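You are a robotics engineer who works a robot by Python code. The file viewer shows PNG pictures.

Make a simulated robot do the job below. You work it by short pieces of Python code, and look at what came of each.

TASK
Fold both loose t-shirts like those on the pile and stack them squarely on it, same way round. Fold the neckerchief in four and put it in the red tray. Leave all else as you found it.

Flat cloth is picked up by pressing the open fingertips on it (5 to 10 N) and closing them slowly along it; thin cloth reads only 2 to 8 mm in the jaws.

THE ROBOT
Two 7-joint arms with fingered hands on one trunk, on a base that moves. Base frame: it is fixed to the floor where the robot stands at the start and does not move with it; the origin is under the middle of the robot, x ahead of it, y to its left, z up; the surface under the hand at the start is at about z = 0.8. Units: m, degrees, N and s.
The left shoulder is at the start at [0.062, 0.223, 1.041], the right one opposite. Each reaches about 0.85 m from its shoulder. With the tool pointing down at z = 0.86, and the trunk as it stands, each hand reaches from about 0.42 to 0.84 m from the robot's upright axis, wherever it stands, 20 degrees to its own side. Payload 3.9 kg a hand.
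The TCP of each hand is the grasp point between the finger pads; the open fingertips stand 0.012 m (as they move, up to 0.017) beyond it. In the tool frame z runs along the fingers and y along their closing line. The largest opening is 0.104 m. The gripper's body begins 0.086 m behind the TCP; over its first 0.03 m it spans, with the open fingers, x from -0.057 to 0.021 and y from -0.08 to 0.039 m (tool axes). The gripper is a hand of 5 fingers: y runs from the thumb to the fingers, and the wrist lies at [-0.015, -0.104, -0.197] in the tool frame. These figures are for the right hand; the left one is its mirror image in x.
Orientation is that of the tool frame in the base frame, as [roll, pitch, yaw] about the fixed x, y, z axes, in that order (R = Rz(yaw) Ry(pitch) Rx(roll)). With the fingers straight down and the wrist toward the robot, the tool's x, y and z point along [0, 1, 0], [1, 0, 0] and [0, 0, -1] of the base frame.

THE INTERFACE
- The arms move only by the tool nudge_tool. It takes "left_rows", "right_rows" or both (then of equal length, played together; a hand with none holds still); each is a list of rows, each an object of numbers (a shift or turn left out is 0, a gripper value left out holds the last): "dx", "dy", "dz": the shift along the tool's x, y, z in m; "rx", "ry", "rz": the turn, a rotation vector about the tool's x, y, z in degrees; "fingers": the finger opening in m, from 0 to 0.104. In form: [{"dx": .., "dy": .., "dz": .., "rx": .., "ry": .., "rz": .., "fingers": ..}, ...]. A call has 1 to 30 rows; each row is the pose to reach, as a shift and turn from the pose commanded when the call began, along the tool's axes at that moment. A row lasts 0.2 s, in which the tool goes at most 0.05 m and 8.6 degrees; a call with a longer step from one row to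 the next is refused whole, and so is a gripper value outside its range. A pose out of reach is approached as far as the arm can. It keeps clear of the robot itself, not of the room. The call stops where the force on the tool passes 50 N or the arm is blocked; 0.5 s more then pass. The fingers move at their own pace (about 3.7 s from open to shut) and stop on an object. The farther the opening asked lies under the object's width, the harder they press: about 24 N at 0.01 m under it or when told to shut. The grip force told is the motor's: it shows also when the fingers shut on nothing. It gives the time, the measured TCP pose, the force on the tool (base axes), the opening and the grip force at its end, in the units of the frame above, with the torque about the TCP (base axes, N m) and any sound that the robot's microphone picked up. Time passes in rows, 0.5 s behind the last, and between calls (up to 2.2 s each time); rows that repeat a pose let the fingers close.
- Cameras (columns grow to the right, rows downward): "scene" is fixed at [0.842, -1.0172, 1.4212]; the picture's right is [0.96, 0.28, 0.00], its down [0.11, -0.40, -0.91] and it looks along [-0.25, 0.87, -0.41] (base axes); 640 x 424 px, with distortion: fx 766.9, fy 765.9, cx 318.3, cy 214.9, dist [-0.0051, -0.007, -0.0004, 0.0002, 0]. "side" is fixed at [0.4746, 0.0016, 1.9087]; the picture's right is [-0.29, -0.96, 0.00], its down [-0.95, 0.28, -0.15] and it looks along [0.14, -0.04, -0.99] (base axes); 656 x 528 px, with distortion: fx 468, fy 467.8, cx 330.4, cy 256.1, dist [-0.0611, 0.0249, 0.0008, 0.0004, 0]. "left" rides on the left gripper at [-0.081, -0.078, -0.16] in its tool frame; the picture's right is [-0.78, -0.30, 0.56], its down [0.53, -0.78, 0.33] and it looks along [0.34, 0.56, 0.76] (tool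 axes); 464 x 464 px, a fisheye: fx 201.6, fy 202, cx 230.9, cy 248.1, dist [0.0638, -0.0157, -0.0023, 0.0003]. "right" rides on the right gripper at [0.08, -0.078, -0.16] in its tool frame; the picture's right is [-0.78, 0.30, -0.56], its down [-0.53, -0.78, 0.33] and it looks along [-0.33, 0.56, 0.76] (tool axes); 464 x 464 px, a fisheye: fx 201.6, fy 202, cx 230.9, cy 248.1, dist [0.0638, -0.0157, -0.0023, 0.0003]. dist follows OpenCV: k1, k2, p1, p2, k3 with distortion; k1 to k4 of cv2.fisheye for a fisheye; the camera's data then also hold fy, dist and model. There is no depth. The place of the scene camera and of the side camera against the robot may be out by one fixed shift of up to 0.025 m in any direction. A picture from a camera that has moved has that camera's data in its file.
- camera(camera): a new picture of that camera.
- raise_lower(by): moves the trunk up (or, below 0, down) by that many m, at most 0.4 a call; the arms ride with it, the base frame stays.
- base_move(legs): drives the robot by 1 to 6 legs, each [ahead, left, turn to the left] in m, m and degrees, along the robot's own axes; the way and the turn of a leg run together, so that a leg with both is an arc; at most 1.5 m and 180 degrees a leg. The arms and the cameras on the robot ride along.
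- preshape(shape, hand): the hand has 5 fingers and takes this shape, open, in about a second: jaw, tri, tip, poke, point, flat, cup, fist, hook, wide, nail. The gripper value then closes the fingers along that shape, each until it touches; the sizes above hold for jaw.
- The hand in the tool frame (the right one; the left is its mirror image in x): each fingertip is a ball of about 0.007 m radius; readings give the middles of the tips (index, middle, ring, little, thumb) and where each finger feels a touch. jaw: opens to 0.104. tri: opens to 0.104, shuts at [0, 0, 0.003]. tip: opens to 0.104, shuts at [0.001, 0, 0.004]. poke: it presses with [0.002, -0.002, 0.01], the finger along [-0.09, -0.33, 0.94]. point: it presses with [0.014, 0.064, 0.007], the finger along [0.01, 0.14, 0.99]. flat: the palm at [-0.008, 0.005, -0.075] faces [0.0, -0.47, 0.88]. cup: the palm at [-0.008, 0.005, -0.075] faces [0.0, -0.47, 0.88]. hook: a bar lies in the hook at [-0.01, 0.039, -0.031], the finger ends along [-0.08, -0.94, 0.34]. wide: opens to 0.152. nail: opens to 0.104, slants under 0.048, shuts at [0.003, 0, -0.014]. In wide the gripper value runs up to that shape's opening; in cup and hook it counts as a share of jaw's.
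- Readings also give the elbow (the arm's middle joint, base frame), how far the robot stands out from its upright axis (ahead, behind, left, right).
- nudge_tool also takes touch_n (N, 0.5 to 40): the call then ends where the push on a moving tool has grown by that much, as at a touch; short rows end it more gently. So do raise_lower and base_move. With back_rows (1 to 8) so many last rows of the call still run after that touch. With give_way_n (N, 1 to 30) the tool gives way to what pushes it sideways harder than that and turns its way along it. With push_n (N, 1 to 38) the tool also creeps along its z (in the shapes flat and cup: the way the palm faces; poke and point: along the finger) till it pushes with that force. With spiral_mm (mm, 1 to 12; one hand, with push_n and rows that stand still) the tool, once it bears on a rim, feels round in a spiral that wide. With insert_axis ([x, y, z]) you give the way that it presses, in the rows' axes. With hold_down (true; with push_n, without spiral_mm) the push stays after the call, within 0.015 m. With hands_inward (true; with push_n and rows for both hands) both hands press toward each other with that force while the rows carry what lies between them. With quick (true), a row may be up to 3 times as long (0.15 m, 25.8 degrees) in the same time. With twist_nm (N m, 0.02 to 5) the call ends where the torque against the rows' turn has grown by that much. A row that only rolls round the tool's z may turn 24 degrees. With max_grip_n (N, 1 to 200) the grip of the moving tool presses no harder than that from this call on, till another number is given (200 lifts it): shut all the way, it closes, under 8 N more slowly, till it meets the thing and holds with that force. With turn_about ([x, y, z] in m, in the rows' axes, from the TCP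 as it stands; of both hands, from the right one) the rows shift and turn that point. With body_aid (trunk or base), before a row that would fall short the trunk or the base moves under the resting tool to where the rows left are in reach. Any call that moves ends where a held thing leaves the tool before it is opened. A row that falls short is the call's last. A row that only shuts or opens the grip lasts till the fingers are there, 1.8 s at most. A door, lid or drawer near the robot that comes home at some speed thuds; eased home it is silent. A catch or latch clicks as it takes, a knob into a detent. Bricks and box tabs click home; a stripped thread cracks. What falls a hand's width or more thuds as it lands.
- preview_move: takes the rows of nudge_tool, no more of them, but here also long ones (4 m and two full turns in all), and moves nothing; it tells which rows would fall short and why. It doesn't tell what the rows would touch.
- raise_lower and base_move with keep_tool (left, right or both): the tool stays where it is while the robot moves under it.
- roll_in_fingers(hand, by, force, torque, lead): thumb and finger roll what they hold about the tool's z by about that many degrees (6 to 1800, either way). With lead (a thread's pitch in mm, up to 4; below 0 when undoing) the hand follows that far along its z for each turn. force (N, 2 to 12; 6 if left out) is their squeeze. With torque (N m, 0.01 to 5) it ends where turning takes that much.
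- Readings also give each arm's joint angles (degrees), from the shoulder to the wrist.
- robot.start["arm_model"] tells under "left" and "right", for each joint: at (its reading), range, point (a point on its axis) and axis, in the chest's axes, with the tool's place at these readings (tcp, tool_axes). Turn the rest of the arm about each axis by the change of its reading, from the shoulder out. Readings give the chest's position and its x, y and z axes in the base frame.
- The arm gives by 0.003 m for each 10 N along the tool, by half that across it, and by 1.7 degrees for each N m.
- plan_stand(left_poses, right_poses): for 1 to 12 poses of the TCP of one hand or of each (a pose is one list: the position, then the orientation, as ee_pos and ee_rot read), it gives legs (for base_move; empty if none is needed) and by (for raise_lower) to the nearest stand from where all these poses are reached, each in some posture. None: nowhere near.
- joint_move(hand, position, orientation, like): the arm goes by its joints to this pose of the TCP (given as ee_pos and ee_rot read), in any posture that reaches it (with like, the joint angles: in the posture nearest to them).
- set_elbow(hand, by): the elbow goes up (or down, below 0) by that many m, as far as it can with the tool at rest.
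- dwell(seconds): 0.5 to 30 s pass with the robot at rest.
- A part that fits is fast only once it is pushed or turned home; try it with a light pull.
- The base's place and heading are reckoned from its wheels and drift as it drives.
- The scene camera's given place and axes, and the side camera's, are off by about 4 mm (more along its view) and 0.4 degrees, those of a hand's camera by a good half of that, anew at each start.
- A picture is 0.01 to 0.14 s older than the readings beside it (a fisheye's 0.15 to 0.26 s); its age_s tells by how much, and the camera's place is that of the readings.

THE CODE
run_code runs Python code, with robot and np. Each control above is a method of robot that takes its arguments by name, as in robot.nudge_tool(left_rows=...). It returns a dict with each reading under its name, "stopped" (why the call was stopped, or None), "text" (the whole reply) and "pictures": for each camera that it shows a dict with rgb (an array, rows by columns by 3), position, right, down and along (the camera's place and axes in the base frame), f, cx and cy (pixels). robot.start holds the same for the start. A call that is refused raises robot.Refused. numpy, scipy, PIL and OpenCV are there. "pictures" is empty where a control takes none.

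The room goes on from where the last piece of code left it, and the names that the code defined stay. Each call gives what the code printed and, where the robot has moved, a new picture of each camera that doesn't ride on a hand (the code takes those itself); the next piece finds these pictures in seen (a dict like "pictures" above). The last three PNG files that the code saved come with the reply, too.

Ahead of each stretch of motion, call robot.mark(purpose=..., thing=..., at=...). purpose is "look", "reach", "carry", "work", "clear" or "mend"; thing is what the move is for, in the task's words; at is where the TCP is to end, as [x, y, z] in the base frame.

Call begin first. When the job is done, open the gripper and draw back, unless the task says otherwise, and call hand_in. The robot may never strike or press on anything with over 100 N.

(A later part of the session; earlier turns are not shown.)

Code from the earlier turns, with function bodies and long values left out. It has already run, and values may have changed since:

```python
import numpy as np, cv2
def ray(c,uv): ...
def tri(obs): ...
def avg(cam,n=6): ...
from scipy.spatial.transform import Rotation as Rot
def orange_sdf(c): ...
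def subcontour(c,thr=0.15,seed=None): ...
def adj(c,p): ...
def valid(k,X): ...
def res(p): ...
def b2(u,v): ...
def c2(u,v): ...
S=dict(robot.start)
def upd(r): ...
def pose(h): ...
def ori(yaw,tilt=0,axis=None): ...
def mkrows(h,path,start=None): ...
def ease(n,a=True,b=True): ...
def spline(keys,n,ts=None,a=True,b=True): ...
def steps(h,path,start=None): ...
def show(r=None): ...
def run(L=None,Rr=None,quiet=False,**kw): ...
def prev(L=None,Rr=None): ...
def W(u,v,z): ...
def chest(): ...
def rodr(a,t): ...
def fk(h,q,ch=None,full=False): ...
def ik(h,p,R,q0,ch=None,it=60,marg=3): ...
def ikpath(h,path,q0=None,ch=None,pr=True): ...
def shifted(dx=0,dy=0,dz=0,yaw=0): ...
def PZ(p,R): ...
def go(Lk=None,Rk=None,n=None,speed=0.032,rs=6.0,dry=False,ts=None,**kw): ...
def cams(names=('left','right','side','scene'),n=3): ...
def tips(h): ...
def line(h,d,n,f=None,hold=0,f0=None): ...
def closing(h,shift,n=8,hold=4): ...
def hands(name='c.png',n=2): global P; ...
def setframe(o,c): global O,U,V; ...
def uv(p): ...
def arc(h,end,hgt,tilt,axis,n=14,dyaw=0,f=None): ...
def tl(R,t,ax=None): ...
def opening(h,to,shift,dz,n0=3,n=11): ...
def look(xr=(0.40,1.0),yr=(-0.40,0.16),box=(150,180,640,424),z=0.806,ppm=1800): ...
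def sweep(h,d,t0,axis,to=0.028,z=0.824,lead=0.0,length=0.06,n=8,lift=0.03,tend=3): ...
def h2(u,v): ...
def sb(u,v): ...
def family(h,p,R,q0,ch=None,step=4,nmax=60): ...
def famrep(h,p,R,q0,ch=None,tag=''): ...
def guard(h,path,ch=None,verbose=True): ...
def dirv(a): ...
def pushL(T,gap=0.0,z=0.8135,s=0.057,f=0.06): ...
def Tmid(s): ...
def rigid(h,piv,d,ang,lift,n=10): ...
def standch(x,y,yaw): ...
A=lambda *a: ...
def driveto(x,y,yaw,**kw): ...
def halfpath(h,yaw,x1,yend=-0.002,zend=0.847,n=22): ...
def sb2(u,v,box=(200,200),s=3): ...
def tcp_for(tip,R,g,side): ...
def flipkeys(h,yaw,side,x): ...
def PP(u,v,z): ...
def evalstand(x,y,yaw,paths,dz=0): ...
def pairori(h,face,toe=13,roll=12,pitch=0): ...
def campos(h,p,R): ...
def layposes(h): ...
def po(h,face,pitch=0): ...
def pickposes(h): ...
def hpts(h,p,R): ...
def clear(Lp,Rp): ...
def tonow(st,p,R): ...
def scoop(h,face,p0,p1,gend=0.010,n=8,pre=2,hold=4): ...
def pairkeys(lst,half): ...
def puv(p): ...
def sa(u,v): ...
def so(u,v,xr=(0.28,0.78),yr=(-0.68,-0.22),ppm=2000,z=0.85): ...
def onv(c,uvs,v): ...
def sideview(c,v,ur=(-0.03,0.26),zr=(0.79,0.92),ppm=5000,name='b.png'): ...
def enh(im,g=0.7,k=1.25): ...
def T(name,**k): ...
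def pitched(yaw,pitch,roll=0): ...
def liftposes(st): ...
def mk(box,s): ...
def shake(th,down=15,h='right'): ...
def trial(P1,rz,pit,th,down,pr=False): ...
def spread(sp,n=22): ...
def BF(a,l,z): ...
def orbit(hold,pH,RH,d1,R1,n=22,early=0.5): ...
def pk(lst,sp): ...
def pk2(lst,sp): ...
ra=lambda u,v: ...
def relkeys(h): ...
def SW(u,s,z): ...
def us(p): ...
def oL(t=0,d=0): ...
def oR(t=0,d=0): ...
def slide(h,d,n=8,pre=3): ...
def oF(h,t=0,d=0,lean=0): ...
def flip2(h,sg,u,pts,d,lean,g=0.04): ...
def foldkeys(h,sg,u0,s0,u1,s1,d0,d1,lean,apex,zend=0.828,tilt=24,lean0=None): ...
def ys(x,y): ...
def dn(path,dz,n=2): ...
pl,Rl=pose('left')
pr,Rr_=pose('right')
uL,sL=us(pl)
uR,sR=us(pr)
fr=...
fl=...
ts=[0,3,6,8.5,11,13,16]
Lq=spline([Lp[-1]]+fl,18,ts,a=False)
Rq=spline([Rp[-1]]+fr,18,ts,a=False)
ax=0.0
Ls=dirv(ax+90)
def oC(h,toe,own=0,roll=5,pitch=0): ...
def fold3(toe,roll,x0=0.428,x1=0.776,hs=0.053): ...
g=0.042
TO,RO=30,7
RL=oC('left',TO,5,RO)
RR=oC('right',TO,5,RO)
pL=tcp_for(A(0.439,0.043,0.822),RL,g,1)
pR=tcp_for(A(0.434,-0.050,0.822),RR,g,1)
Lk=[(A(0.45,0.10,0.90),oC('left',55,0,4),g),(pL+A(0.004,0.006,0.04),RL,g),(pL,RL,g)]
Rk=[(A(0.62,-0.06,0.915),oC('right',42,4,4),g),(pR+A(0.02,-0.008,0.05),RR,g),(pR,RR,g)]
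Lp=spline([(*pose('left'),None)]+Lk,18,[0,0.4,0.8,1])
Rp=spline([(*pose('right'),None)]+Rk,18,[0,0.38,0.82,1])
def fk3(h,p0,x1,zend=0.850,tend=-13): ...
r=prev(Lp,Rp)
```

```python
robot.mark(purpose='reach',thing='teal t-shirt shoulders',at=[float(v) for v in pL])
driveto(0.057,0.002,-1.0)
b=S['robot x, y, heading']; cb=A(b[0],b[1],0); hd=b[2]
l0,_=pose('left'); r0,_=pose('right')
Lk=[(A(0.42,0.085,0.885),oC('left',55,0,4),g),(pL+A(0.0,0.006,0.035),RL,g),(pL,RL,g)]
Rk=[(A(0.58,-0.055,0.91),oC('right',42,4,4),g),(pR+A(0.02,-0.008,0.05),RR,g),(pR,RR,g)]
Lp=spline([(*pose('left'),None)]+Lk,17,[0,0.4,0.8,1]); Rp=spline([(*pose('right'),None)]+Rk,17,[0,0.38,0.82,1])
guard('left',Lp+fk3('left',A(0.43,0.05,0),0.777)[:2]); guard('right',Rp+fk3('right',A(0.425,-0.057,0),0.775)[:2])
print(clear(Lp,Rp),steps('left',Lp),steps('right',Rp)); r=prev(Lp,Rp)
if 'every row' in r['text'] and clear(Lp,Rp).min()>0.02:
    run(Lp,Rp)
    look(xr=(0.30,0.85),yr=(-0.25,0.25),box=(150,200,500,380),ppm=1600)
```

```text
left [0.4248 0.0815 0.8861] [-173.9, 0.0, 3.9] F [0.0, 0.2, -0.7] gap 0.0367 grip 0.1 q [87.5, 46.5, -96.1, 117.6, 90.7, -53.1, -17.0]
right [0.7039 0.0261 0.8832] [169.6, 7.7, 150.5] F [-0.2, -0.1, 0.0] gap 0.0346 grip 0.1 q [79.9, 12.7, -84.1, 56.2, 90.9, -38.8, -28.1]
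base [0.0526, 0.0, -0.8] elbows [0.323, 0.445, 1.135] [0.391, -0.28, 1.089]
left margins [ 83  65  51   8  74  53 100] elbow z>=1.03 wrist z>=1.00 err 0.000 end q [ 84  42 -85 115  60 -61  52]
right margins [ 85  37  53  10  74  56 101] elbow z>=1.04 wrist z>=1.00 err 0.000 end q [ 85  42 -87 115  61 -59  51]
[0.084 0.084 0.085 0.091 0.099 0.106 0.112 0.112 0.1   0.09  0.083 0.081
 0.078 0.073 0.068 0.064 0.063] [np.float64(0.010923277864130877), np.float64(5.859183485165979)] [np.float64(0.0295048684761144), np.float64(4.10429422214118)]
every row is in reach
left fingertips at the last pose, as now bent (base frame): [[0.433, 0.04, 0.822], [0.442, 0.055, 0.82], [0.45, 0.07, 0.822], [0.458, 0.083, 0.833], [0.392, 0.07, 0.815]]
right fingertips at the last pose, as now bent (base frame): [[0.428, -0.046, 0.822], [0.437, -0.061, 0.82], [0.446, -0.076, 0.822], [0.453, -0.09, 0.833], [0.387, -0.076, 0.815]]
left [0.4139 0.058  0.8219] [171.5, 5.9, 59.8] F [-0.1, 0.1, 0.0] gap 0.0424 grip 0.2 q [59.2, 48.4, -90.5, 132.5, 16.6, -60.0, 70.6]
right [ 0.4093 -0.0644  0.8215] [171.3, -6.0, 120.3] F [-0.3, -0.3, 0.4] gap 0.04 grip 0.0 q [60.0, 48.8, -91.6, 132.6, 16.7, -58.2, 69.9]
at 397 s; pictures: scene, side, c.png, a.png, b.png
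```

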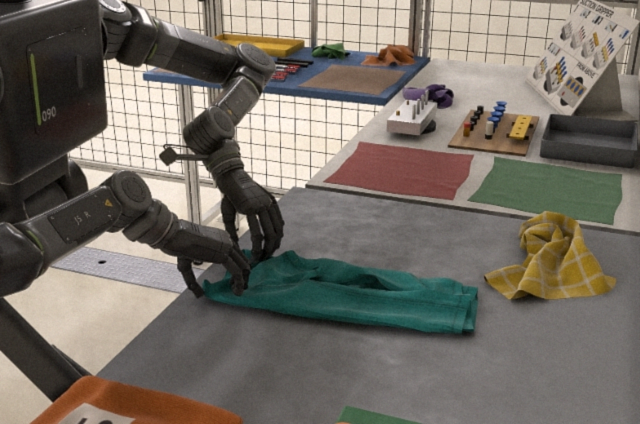

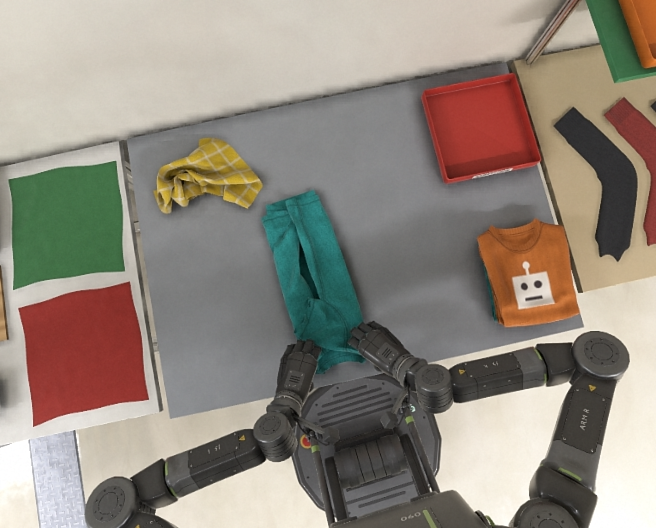

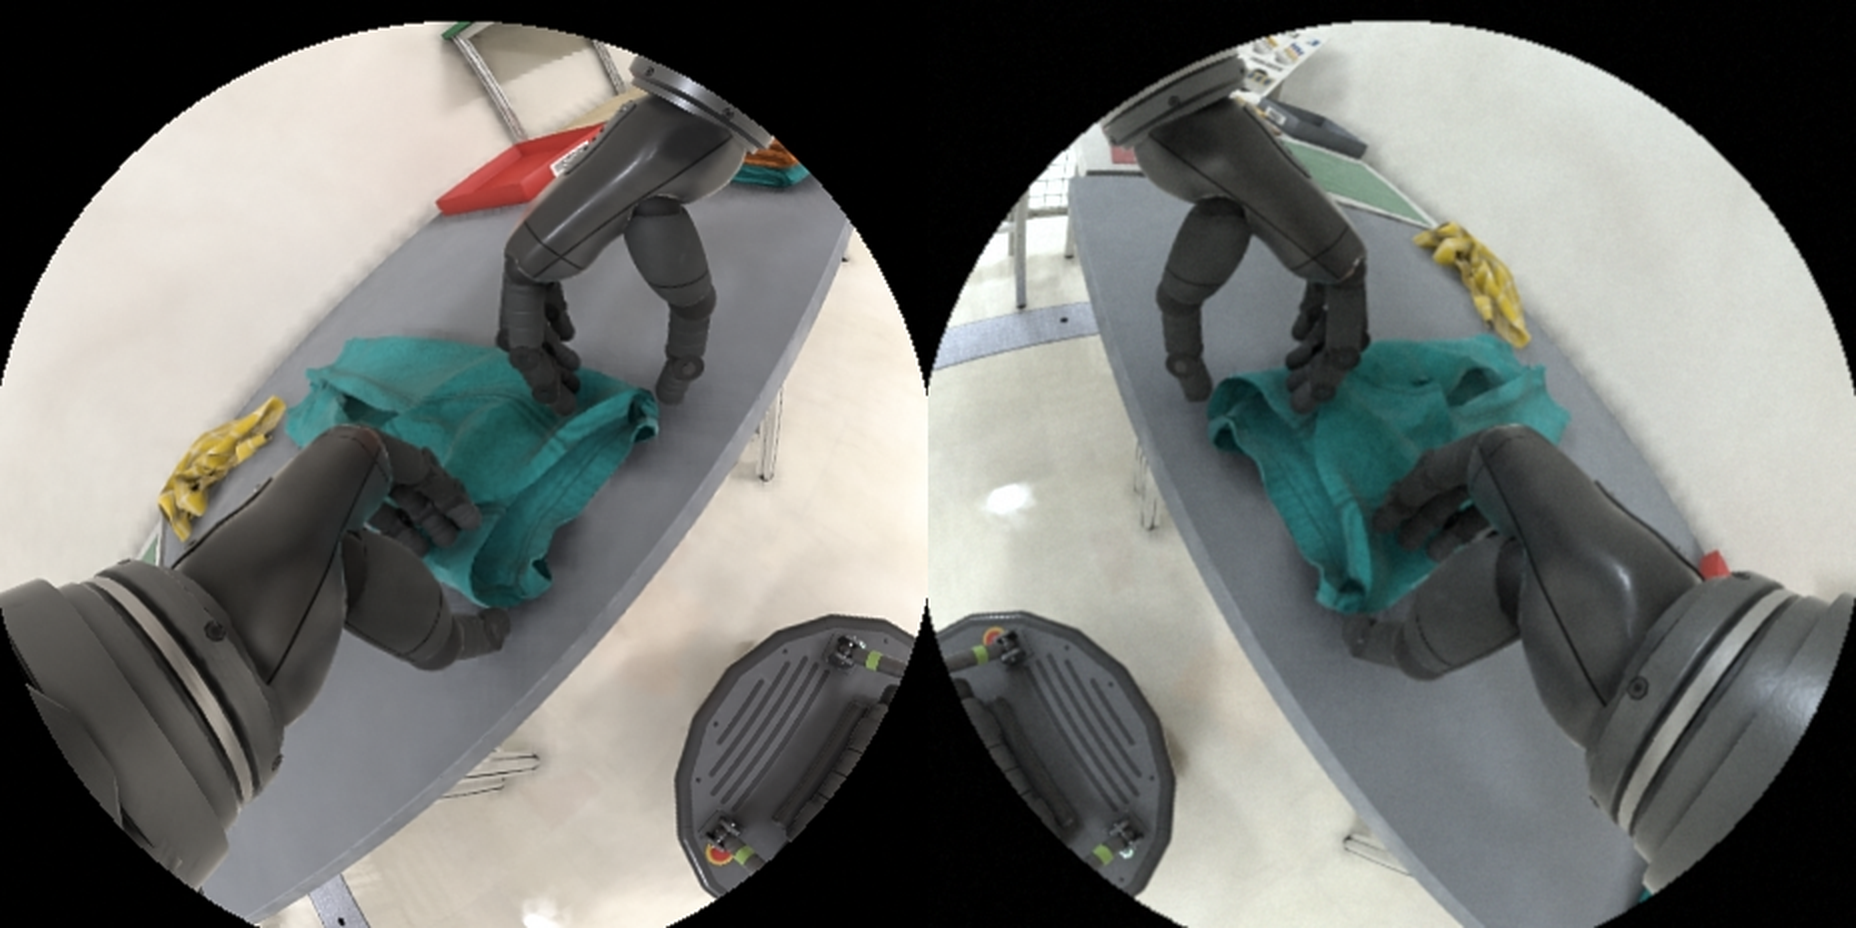

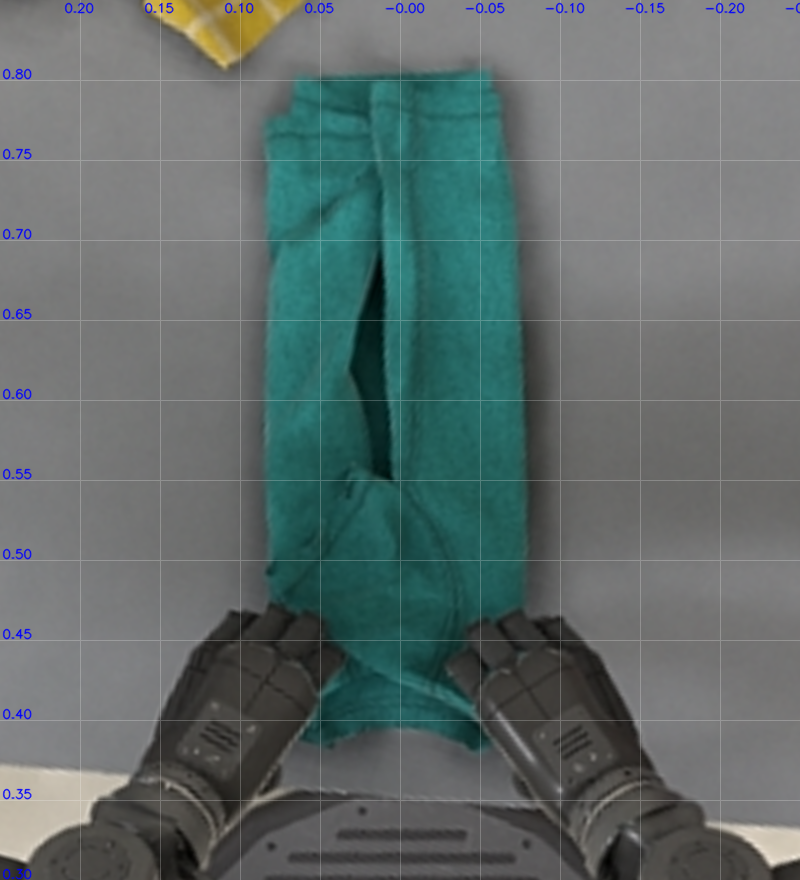

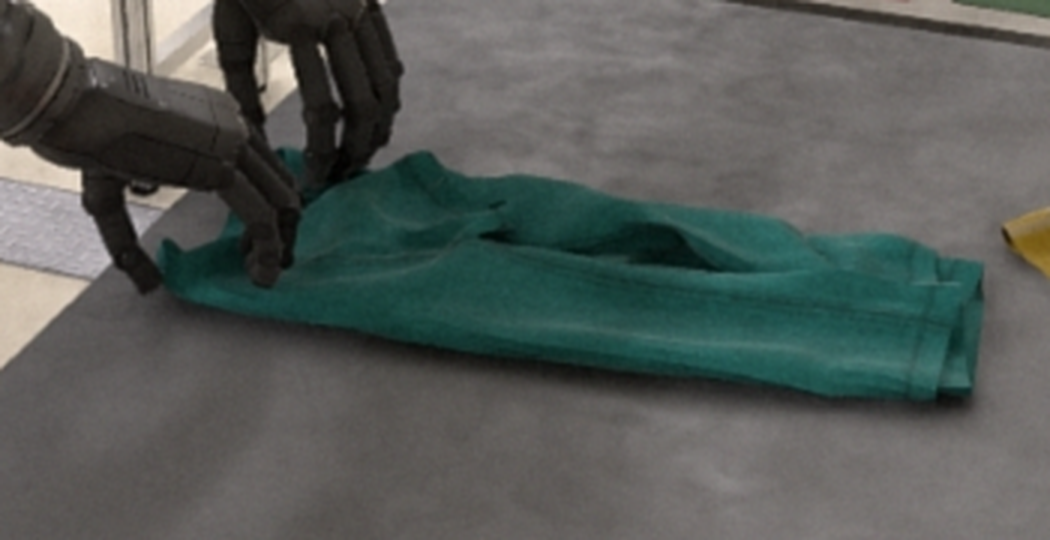

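```python
robot.mark(purpose='work',thing='teal t-shirt shoulders (pinch)',at=[0.43,0.047,0.815])
def sh(path,d,n=2): return [(p+np.asarray(d)*min(1,(i+1)/n),R,f) for i,(p,R,f) in enumerate(path)]
hl=[(*pose('left'),None)]*4; hr=[(*pose('right'),None)]*4
Lp=sh(hl+closing('left',0.017,9,3),A(-0.001,-0.004,-0.002)); Rp=sh(hr+closing('right',0.017,9,3),A(-0.002,0.004,-0.002))
print(clear(Lp,Rp).min())
r=run(Lp,Rp,push_n=7,max_grip_n=12)
look(xr=(0.30,0.85),yr=(-0.25,0.25),box=(150,200,350,330),ppm=1600)
```

```text
0.039
left [0.4287 0.0435 0.8132] [171.2, 5.6, 59.7] F [-0.4, 0.5, 5.9] gap 0.0117 grip 12.1 q [58.8, 44.8, -89.9, 128.2, 16.5, -59.3, 69.9]
right [ 0.4229 -0.0496  0.8118] [170.9, -5.7, 120.4] F [-1.3, -0.6, 7.3] gap 0.0135 grip 12.0 q [59.2, 45.2, -91.1, 128.5, 16.0, -57.7, 69.6]
at 401 s; pictures: scene, side, c.png, a.png, b.png
```

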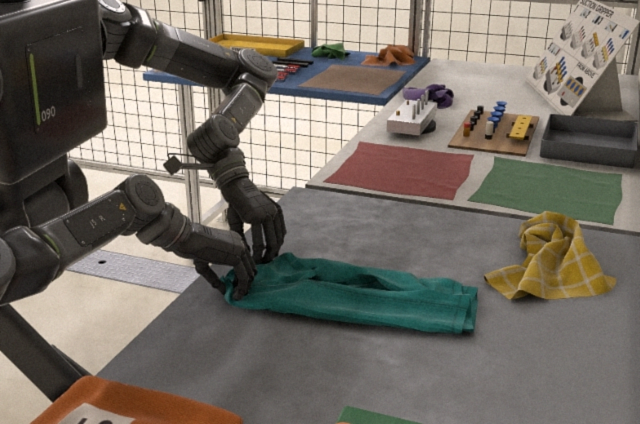

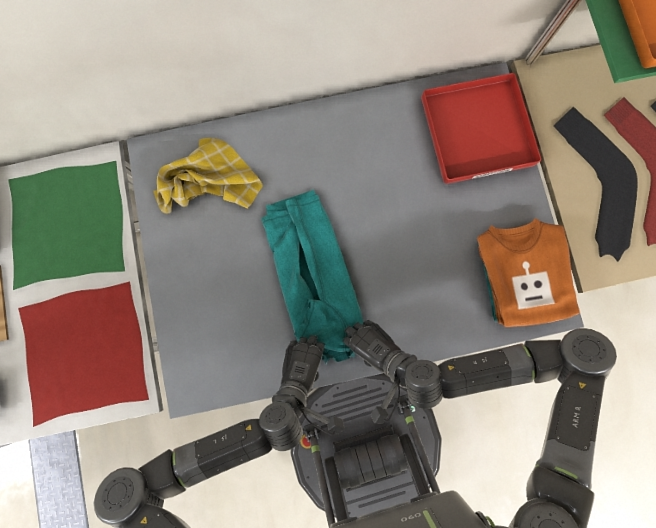

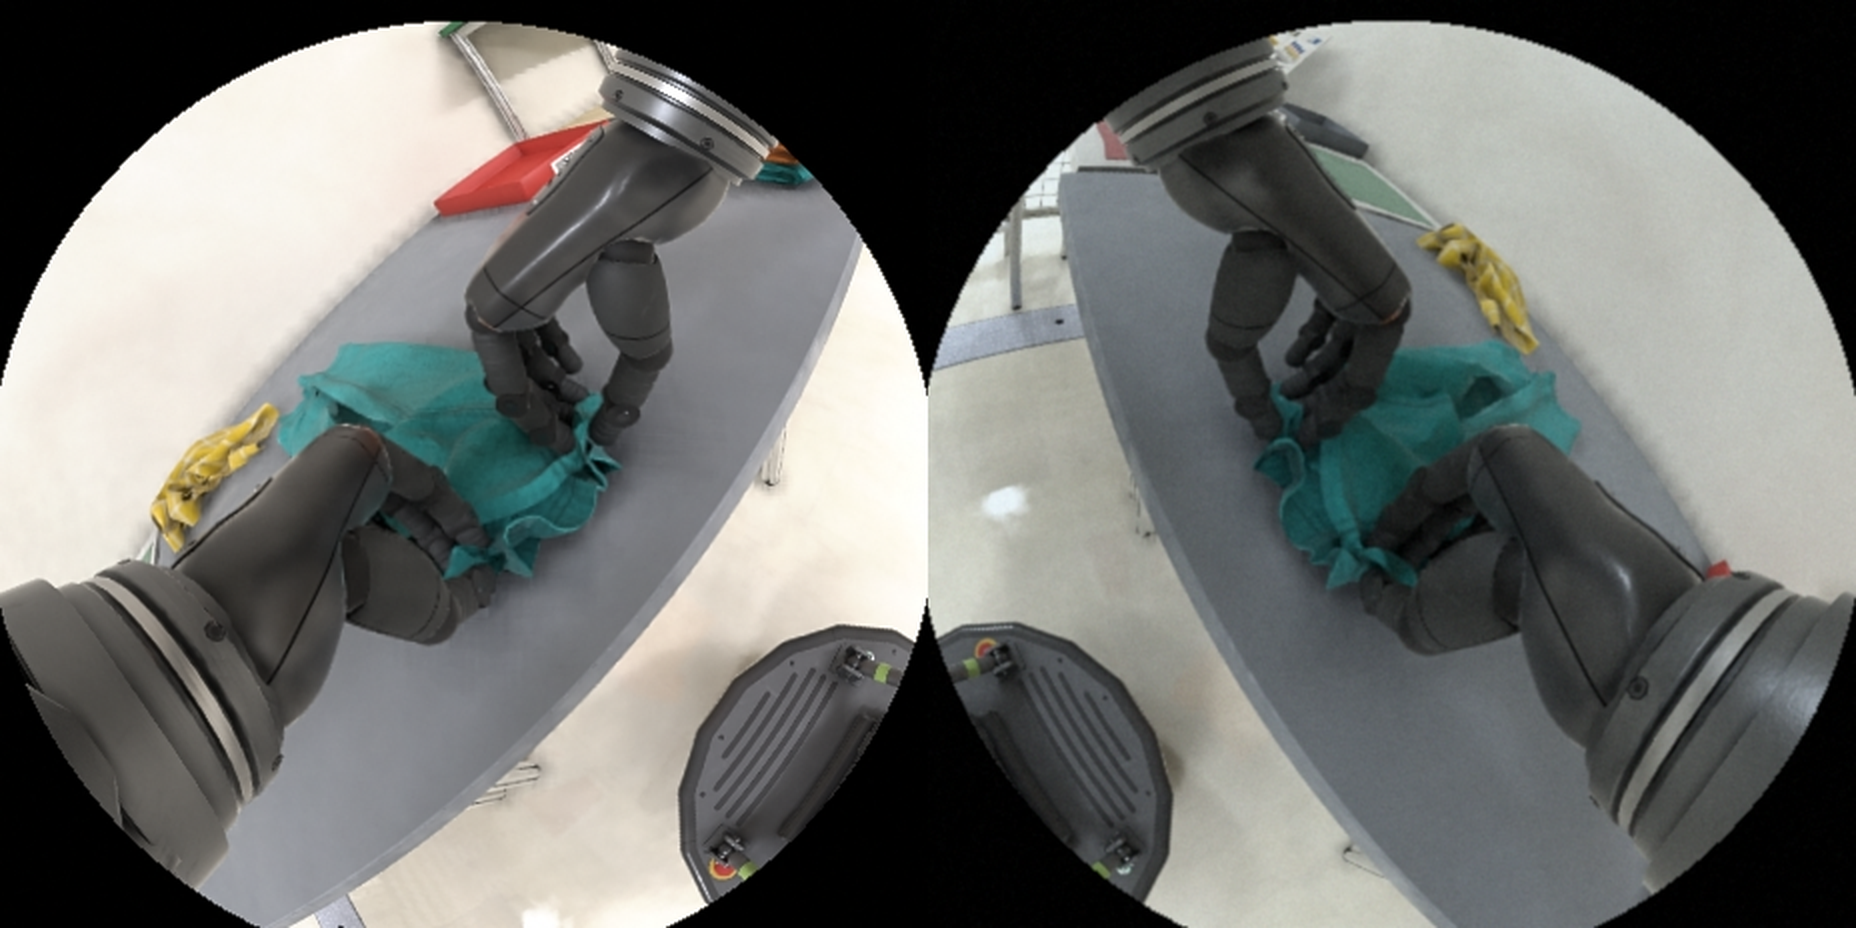

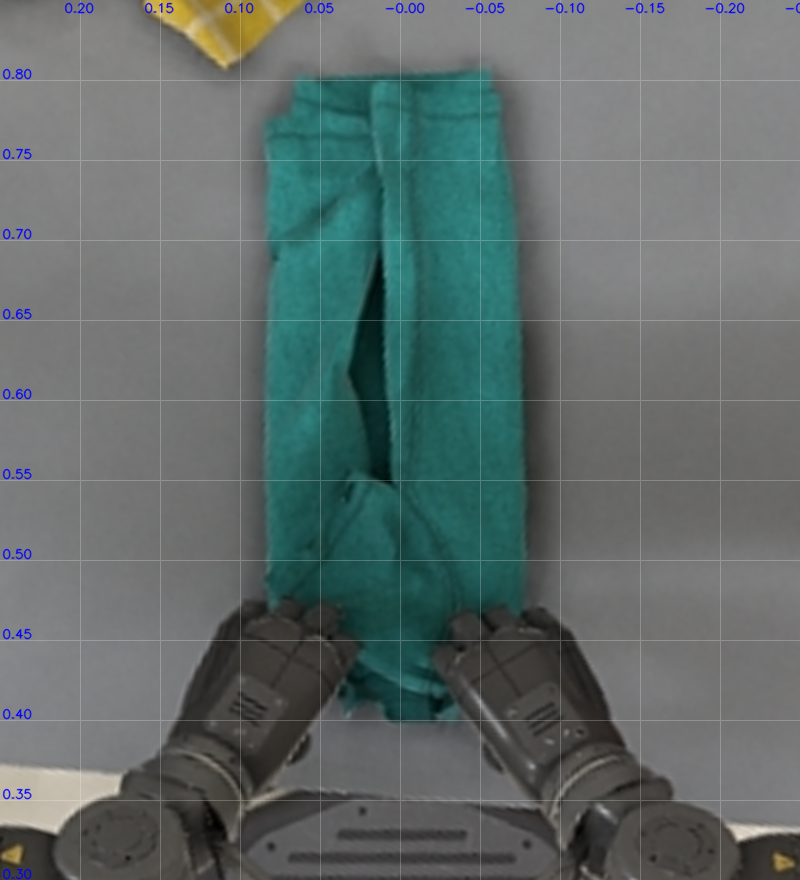

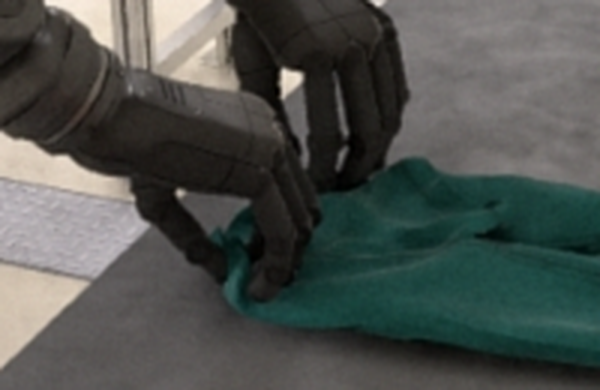

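```python
robot.mark(purpose='work',thing='teal t-shirt (fold in half)',at=[0.775,0.057,0.85])
def up(h):
    p,R=pose(h); s=1 if h=='left' else -1; y=-0.002+s*0.058; dx=0.002*s
    return spline([(p,R,None),(A(0.437+dx,p[1]+s*0.006,0.862),oC(h,TO,3,RO,0),None),(A(0.485+dx,y,0.925),oC(h,TO,0,RO,-1),None),(A(0.555+dx,y,0.957),oC(h,TO,0,RO,-4),None)],12)
Lp,Rp=up('left'),up('right')
guard('left',Lp); guard('right',Rp); r=prev(Lp,Rp)
if 'every row' in r['text']:
    run(Lp,Rp,max_grip_n=12)
    if min(S['left_finger_gap'],S['right_finger_gap'])>0.003:
        r=upd(robot.base_move(legs=[[0.095,0,0]])); show(r); print(S['robot x, y, heading'])
    look(xr=(0.40,0.90),yr=(-0.25,0.25),box=(200,100,550,380),ppm=1600)
```

```text
left margins [ 86  62  57  14  97  52 103] elbow z>=1.03 wrist z>=1.00 err 0.000 end q [ 84  39 -81 105  67 -62  42]
right margins [ 84  61  56  14  96  53 103] elbow z>=1.03 wrist z>=1.00 err 0.000 end q [ 86  38 -82 105  68 -61  42]
every row is in reach
left fingertips at the last pose, as now bent (base frame): [[0.564, 0.046, 0.95], [0.572, 0.061, 0.948], [0.579, 0.077, 0.948], [0.589, 0.091, 0.958], [0.551, 0.059, 0.952]]
right fingertips at the last pose, as now bent (base frame): [[0.561, -0.05, 0.95], [0.57, -0.064, 0.948], [0.575, -0.079, 0.948], [0.586, -0.093, 0.957], [0.548, -0.063, 0.951]]
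left [0.5582 0.0576 0.952 ] [-179.9, 8.4, 60.4] F [-0.3, 0.2, -0.8] gap 0.0073 grip 5.5 q [83.0, 39.6, -79.6, 105.8, 66.5, -62.1, 42.6]
right [ 0.5545 -0.0609  0.9516] [-179.8, -8.4, 119.8] F [-0.5, 0.1, 0.1] gap 0.0101 grip 5.3 q [84.1, 38.6, -81.0, 105.3, 67.6, -61.1, 41.7]
left [0.6534 0.0573 0.9518] [-179.7, 8.2, 60.5] F [-0.3, 0.0, -0.6] gap 0.0073 grip 5.5 q [84.0, 39.6, -80.7, 105.9, 66.8, -61.8, 43.0]
right [ 0.6499 -0.0604  0.9514] [-179.4, -8.5, 119.8] F [-0.9, 0.0, 0.2] gap 0.0101 grip 5.6 q [84.2, 38.5, -81.0, 105.1, 68.0, -61.5, 41.7]
[0.1482, 0.0002, -0.6]
at 406 s; pictures: scene, side, c.png, a.png, b.png
```

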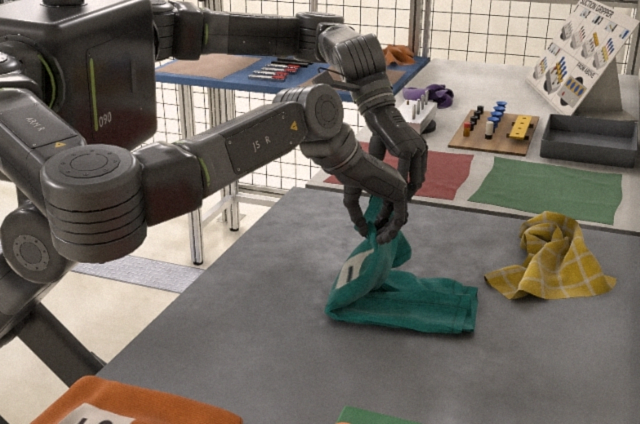

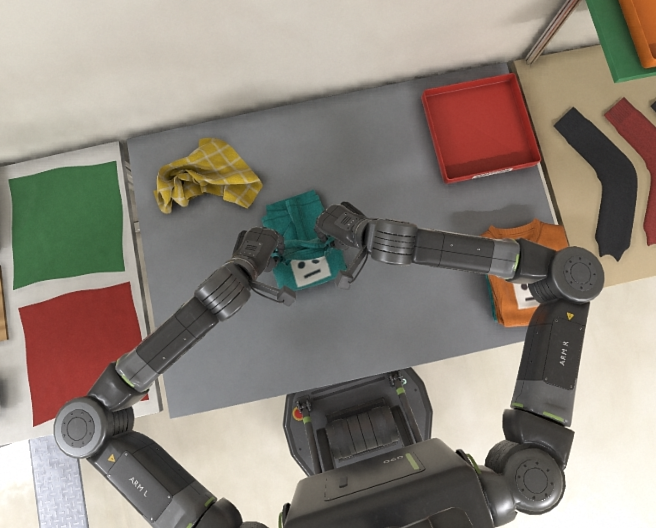

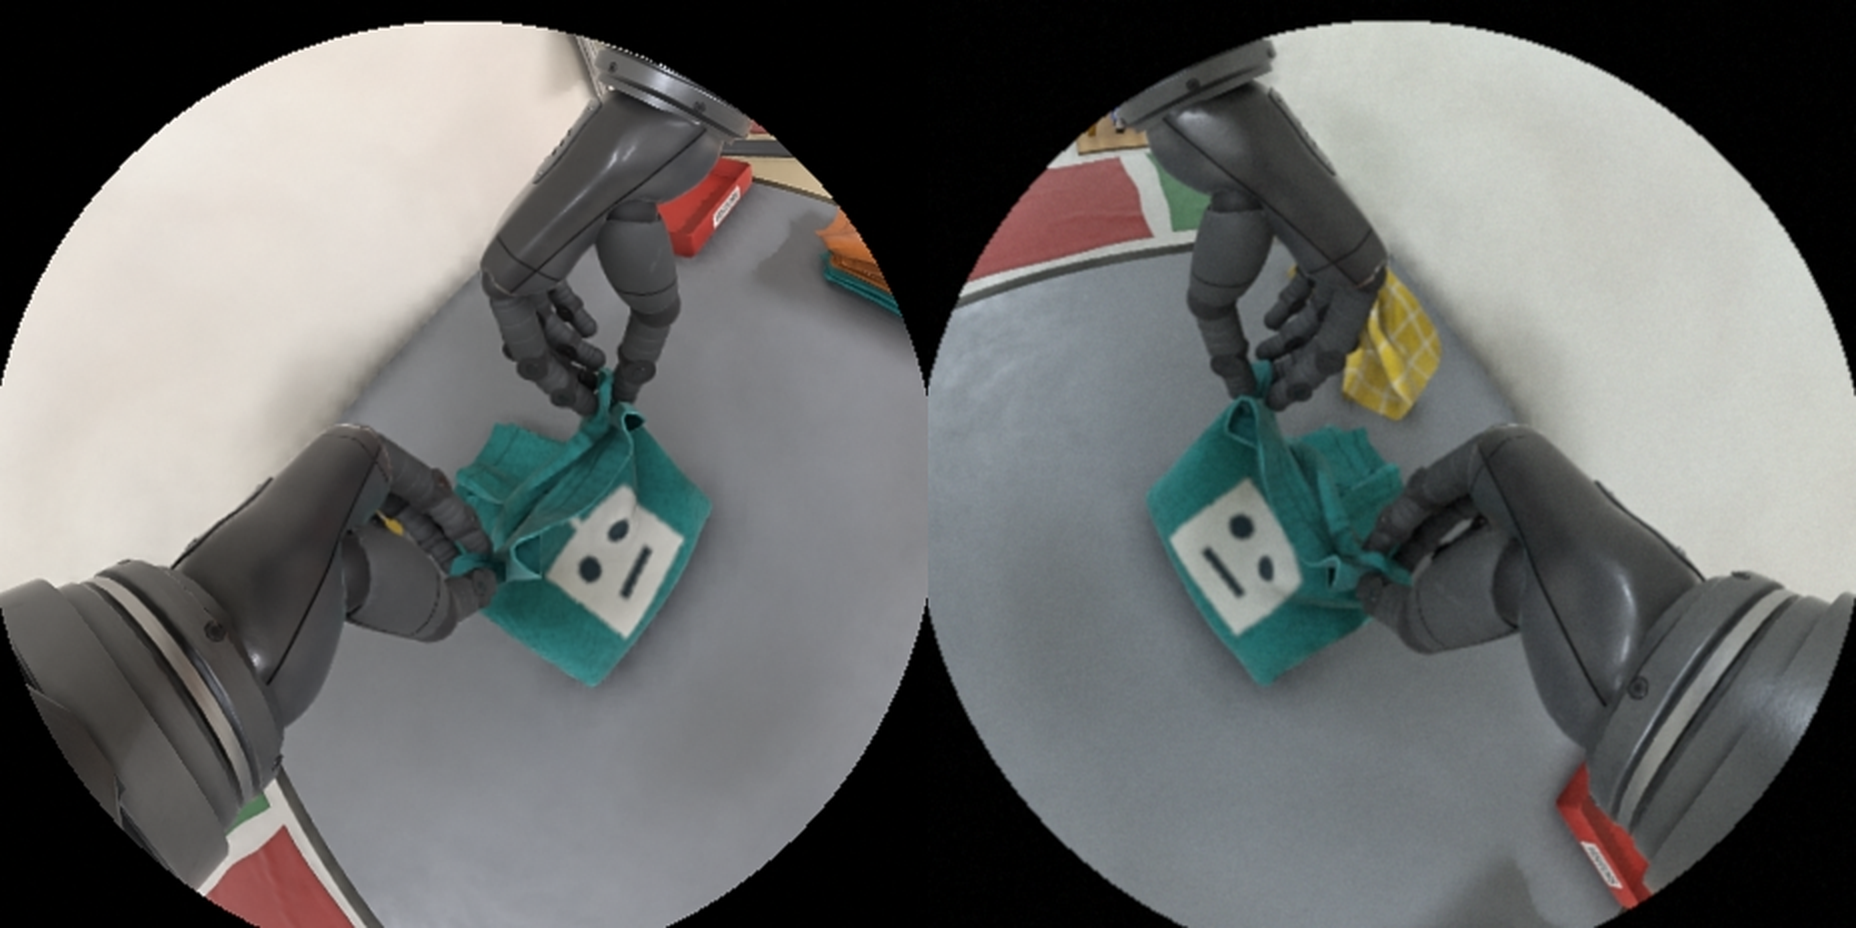

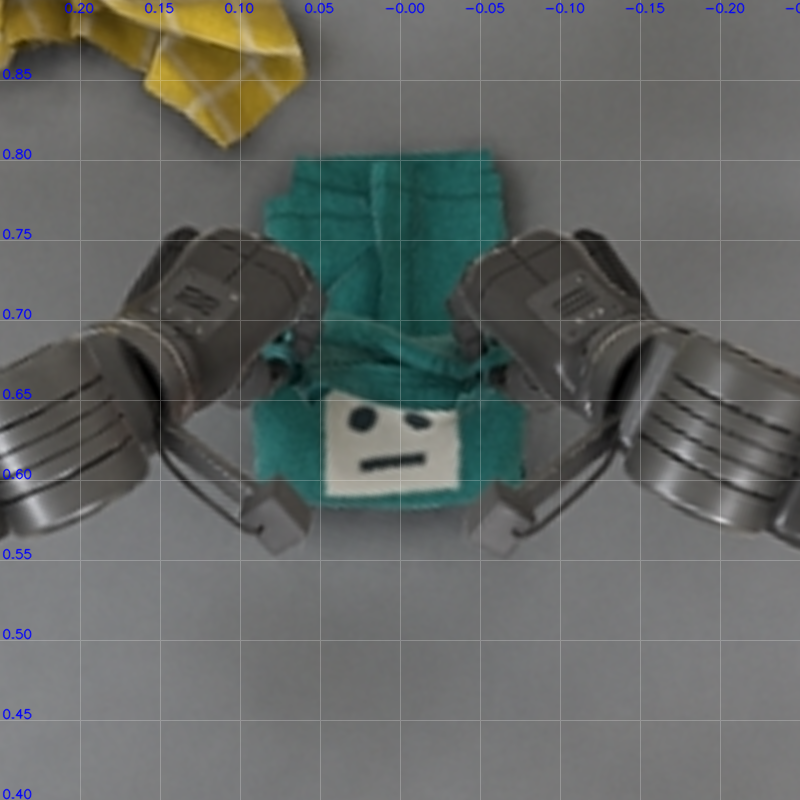

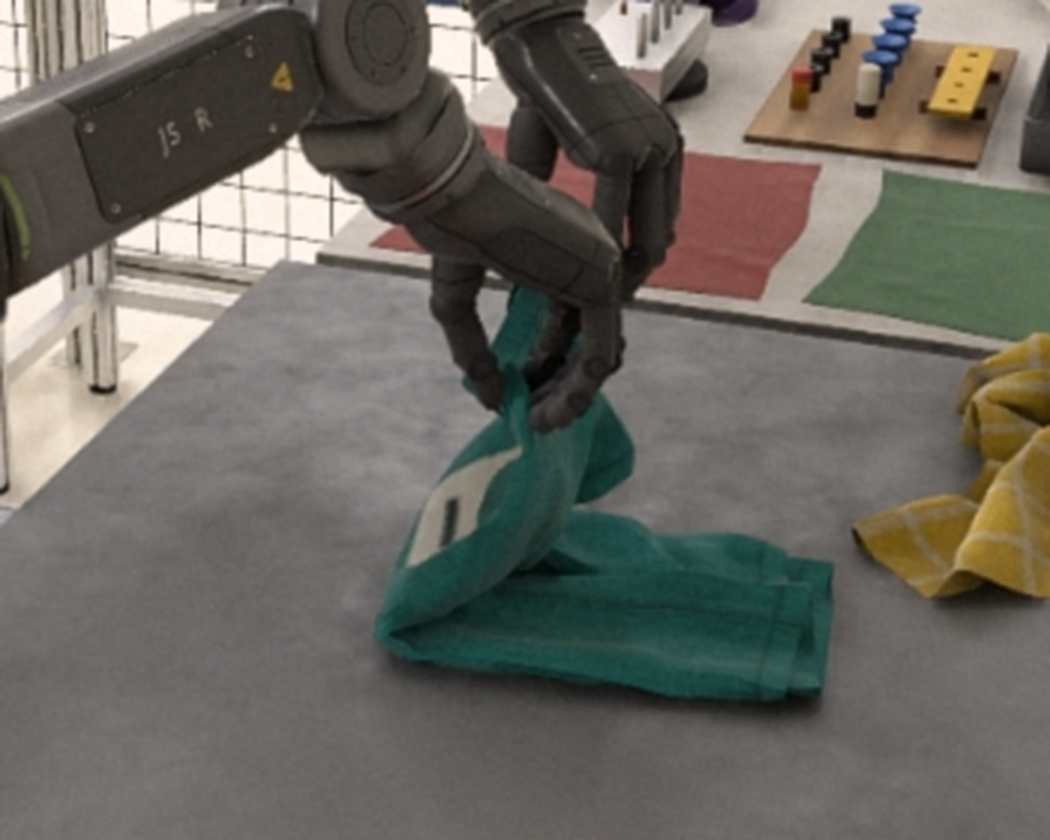

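```python
b=S['robot x, y, heading']; cb=A(b[0],b[1],0); hd=b[2]
def dn3(h):
    p,R=pose(h); s=1 if h=='left' else -1; y=0.001+s*0.060; dx=0.001*s
    return spline([(p,R,0.0),(A(0.705+dx,y,0.935),oC(h,TO-1,0,RO,-9),0.0),(A(0.752+dx,y,0.895),oC(h,TO-3,0,RO+1,-14),0.0),(A(0.776+dx,y,0.852),oC(h,TO-4,0,RO+1,-17),0.0)],11)
Lp,Rp=dn3('left'),dn3('right')
guard('left',Lp); guard('right',Rp); print(clear(Lp,Rp)); r=prev(Lp,Rp)
if 'every row' in r['text']:
    robot.mark(purpose='work',thing='teal t-shirt (fold in half)',at=[float(v) for v in Lp[-1][0]])
    run(Lp,Rp,max_grip_n=12)
    look(xr=(0.45,0.95),yr=(-0.25,0.25),box=(280,180,560,380),ppm=1600)
```

```text
left margins [ 86  41  66  41  79  54 131] elbow z>=1.08 wrist z>=1.06 err 0.000 end q [ 78  18 -80  52  85 -59  11]
right margins [ 86  38  66  41  79  54 132] elbow z>=1.08 wrist z>=1.06 err 0.000 end q [ 79  15 -80  50  85 -59  10]
[0.047 0.046 0.046 0.045 0.045 0.044 0.044 0.043 0.041 0.04  0.04 ]
every row is in reach
left fingertips at the last pose, as now bent (base frame): [[0.783, 0.051, 0.848], [0.79, 0.066, 0.845], [0.794, 0.083, 0.844], [0.805, 0.097, 0.851], [0.77, 0.063, 0.852]]
right fingertips at the last pose, as now bent (base frame): [[0.782, -0.048, 0.849], [0.789, -0.063, 0.843], [0.792, -0.08, 0.844], [0.803, -0.094, 0.851], [0.768, -0.061, 0.852]]
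left [0.7771 0.061  0.8513] [-167.7, 14.2, 67.0] F [-0.2, -0.3, -0.2] gap 0.0073 grip 5.5 q [78.6, 18.2, -80.0, 53.1, 84.7, -59.0, 12.1]
right [ 0.7753 -0.0595  0.8519] [-168.1, -14.3, 113.4] F [-0.4, 0.0, 0.8] gap 0.0091 grip 5.8 q [77.8, 16.1, -78.1, 51.9, 83.3, -59.6, 11.0]
at 409 s; pictures: scene, side, c.png, a.png, b.png
```

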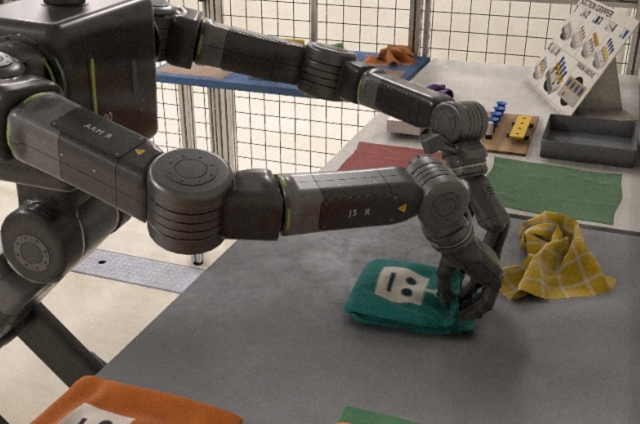

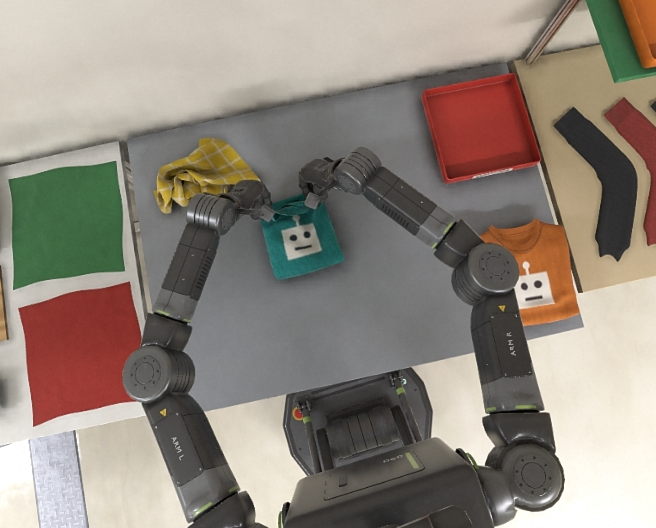

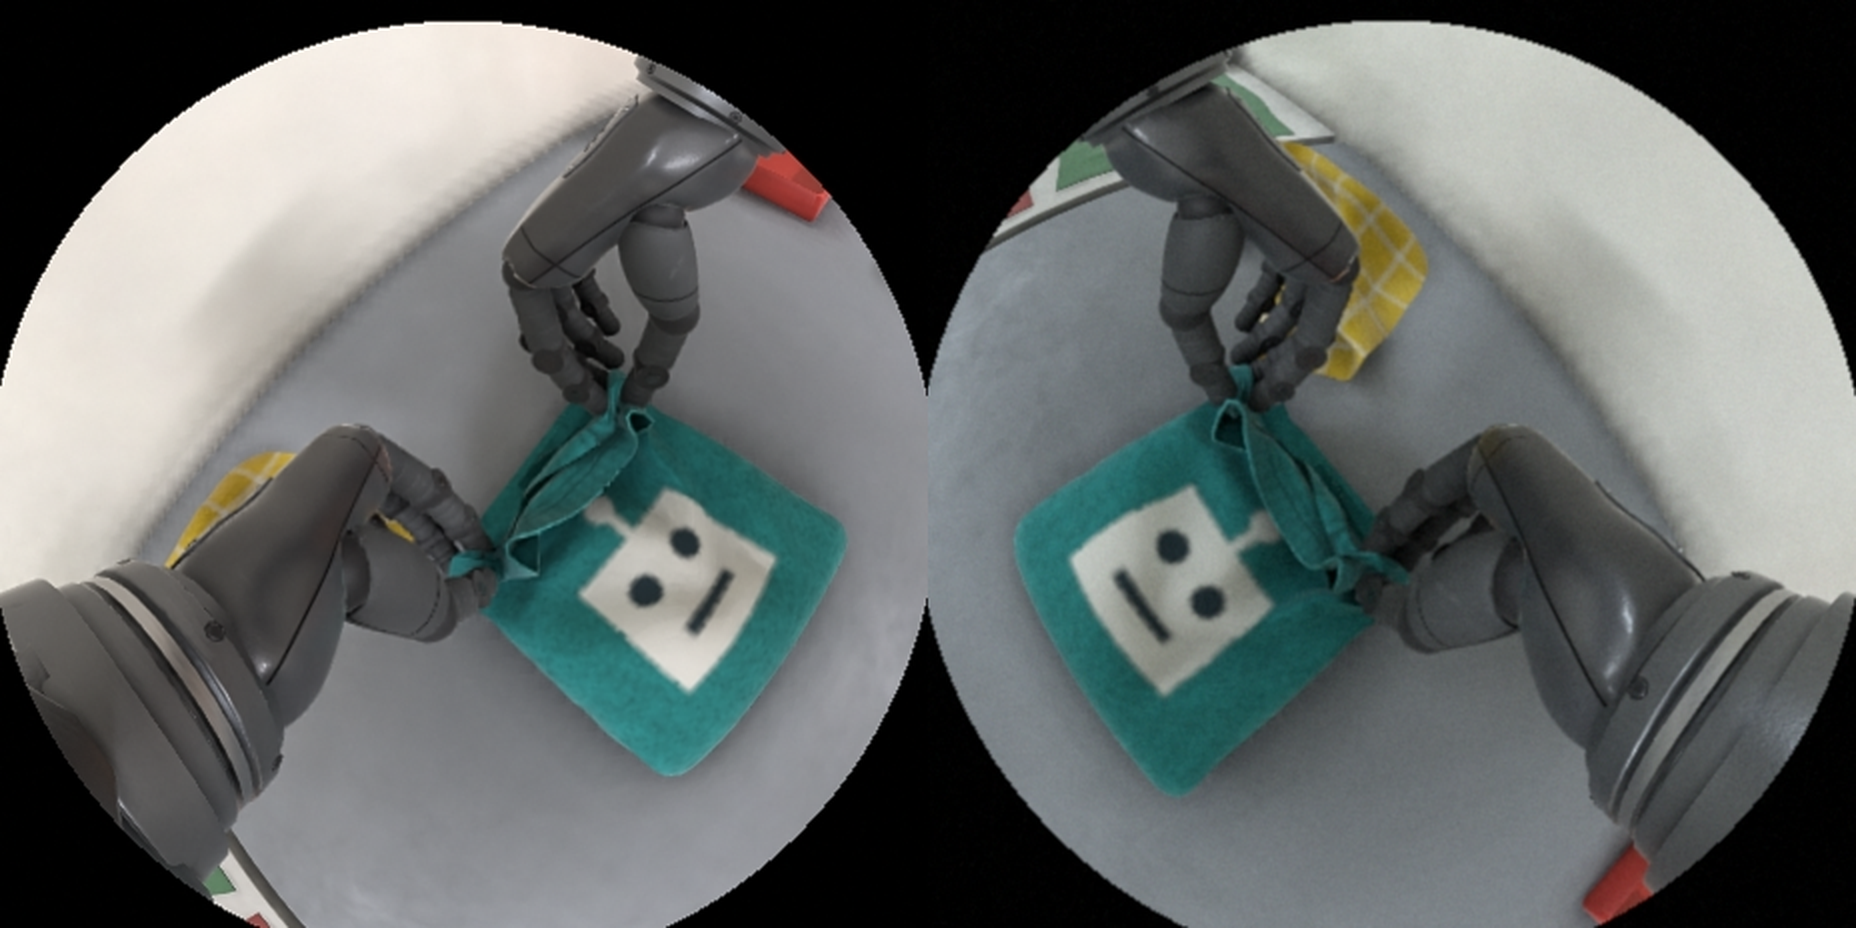

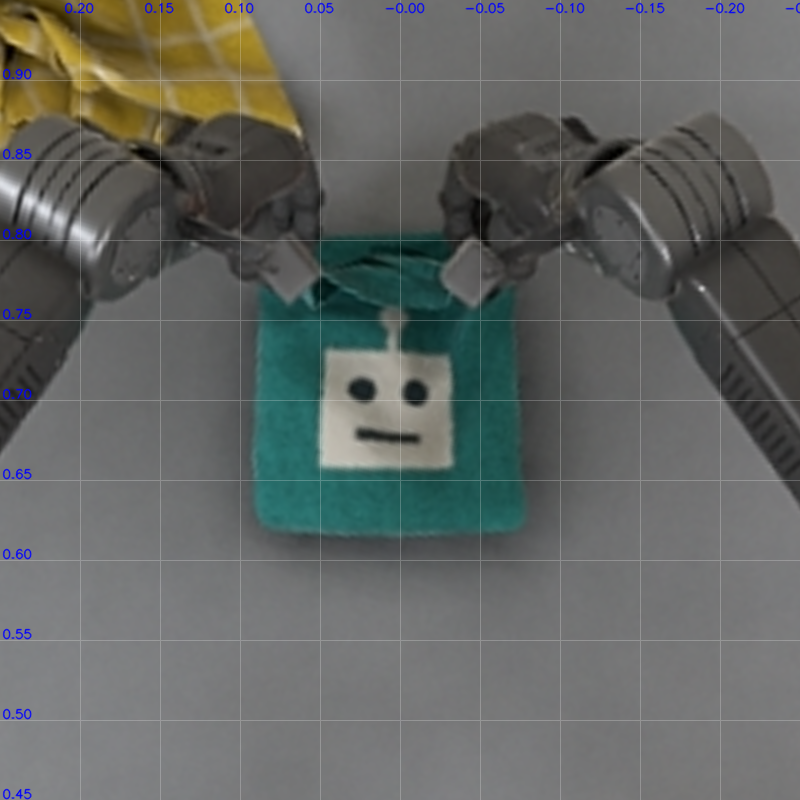

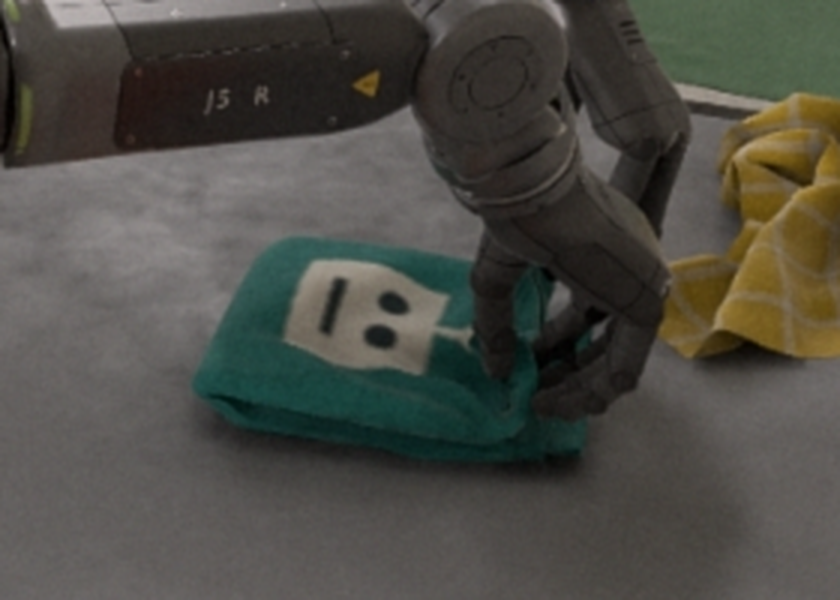

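```python
def flip3(h):
    s=1 if h=='left' else -1; ks=[]
    for x,y,z,toe,roll,pit,gg in [(0.760,0.067,0.853,24,9,-10,0.020),(0.744,0.069,0.849,21,10,3,0.038),(0.752,0.064,0.839,19,11,11,0.038),(0.785,0.061,0.835,19,11,13,0.038),(0.822,0.061,0.831,19,11,12,0.038),(0.828,0.075,0.875,24,9,10,0.038)]:
        R=oC(h,toe,0,roll,pit); ks.append((tcp_for(A(x,0.002+s*y,z),R,gg,-1),R,0.038))
    return spline([(*pose(h),None)]+ks,19,[0,3,6,8.5,11.5,14.5,17.5],a=False)
Lp,Rp=flip3('left'),flip3('right')
guard('left',Lp); guard('right',Rp); print(clear(Lp,Rp)); r=prev(Lp,Rp)
if 'every row' in r['text'] and clear(Lp,Rp).min()>0.018:
    robot.mark(purpose='work',thing='teal t-shirt (lay collar flat)',at=[float(v) for v in Lp[-1][0]])
    run(Lp,Rp)
    look(xr=(0.45,0.95),yr=(-0.25,0.25),box=(280,180,560,380),ppm=1600)
```

```text
left margins [ 89  43  59  54  81  58 120] elbow z>=1.05 wrist z>=1.00 err 0.000 end q [ 81  22 -87  60  68 -34  23]
right margins [ 90  40  61  52  83  58 122] elbow z>=1.05 wrist z>=1.00 err 0.000 end q [ 80  19 -85  57  67 -35  21]
[0.04  0.04  0.04  0.038 0.036 0.034 0.031 0.027 0.023 0.021 0.019 0.019
 0.019 0.019 0.022 0.03  0.039 0.045 0.048]
every row is in reach
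left fingertips at the last pose, as now bent (base frame): [[0.858, 0.057, 0.885], [0.866, 0.072, 0.884], [0.869, 0.09, 0.885], [0.875, 0.104, 0.896], [0.844, 0.069, 0.882]]
right fingertips at the last pose, as now bent (base frame): [[0.858, -0.052, 0.884], [0.867, -0.067, 0.883], [0.868, -0.084, 0.884], [0.874, -0.099, 0.895], [0.844, -0.064, 0.881]]
left [0.8512 0.0668 0.8855] [167.1, 4.3, 64.5] F [0.1, 0.3, -0.5] gap 0.0372 grip 0.0 q [80.7, 22.7, -86.7, 60.7, 67.3, -34.2, 23.1]
right [ 0.8517 -0.0626  0.8843] [167.5, -4.2, 114.9] F [-0.5, -0.2, 0.0] gap 0.0377 grip 0.0 q [80.7, 19.6, -86.5, 58.0, 67.6, -34.7, 22.4]
at 416 s; pictures: scene, side, c.png, a.png, b.png
```

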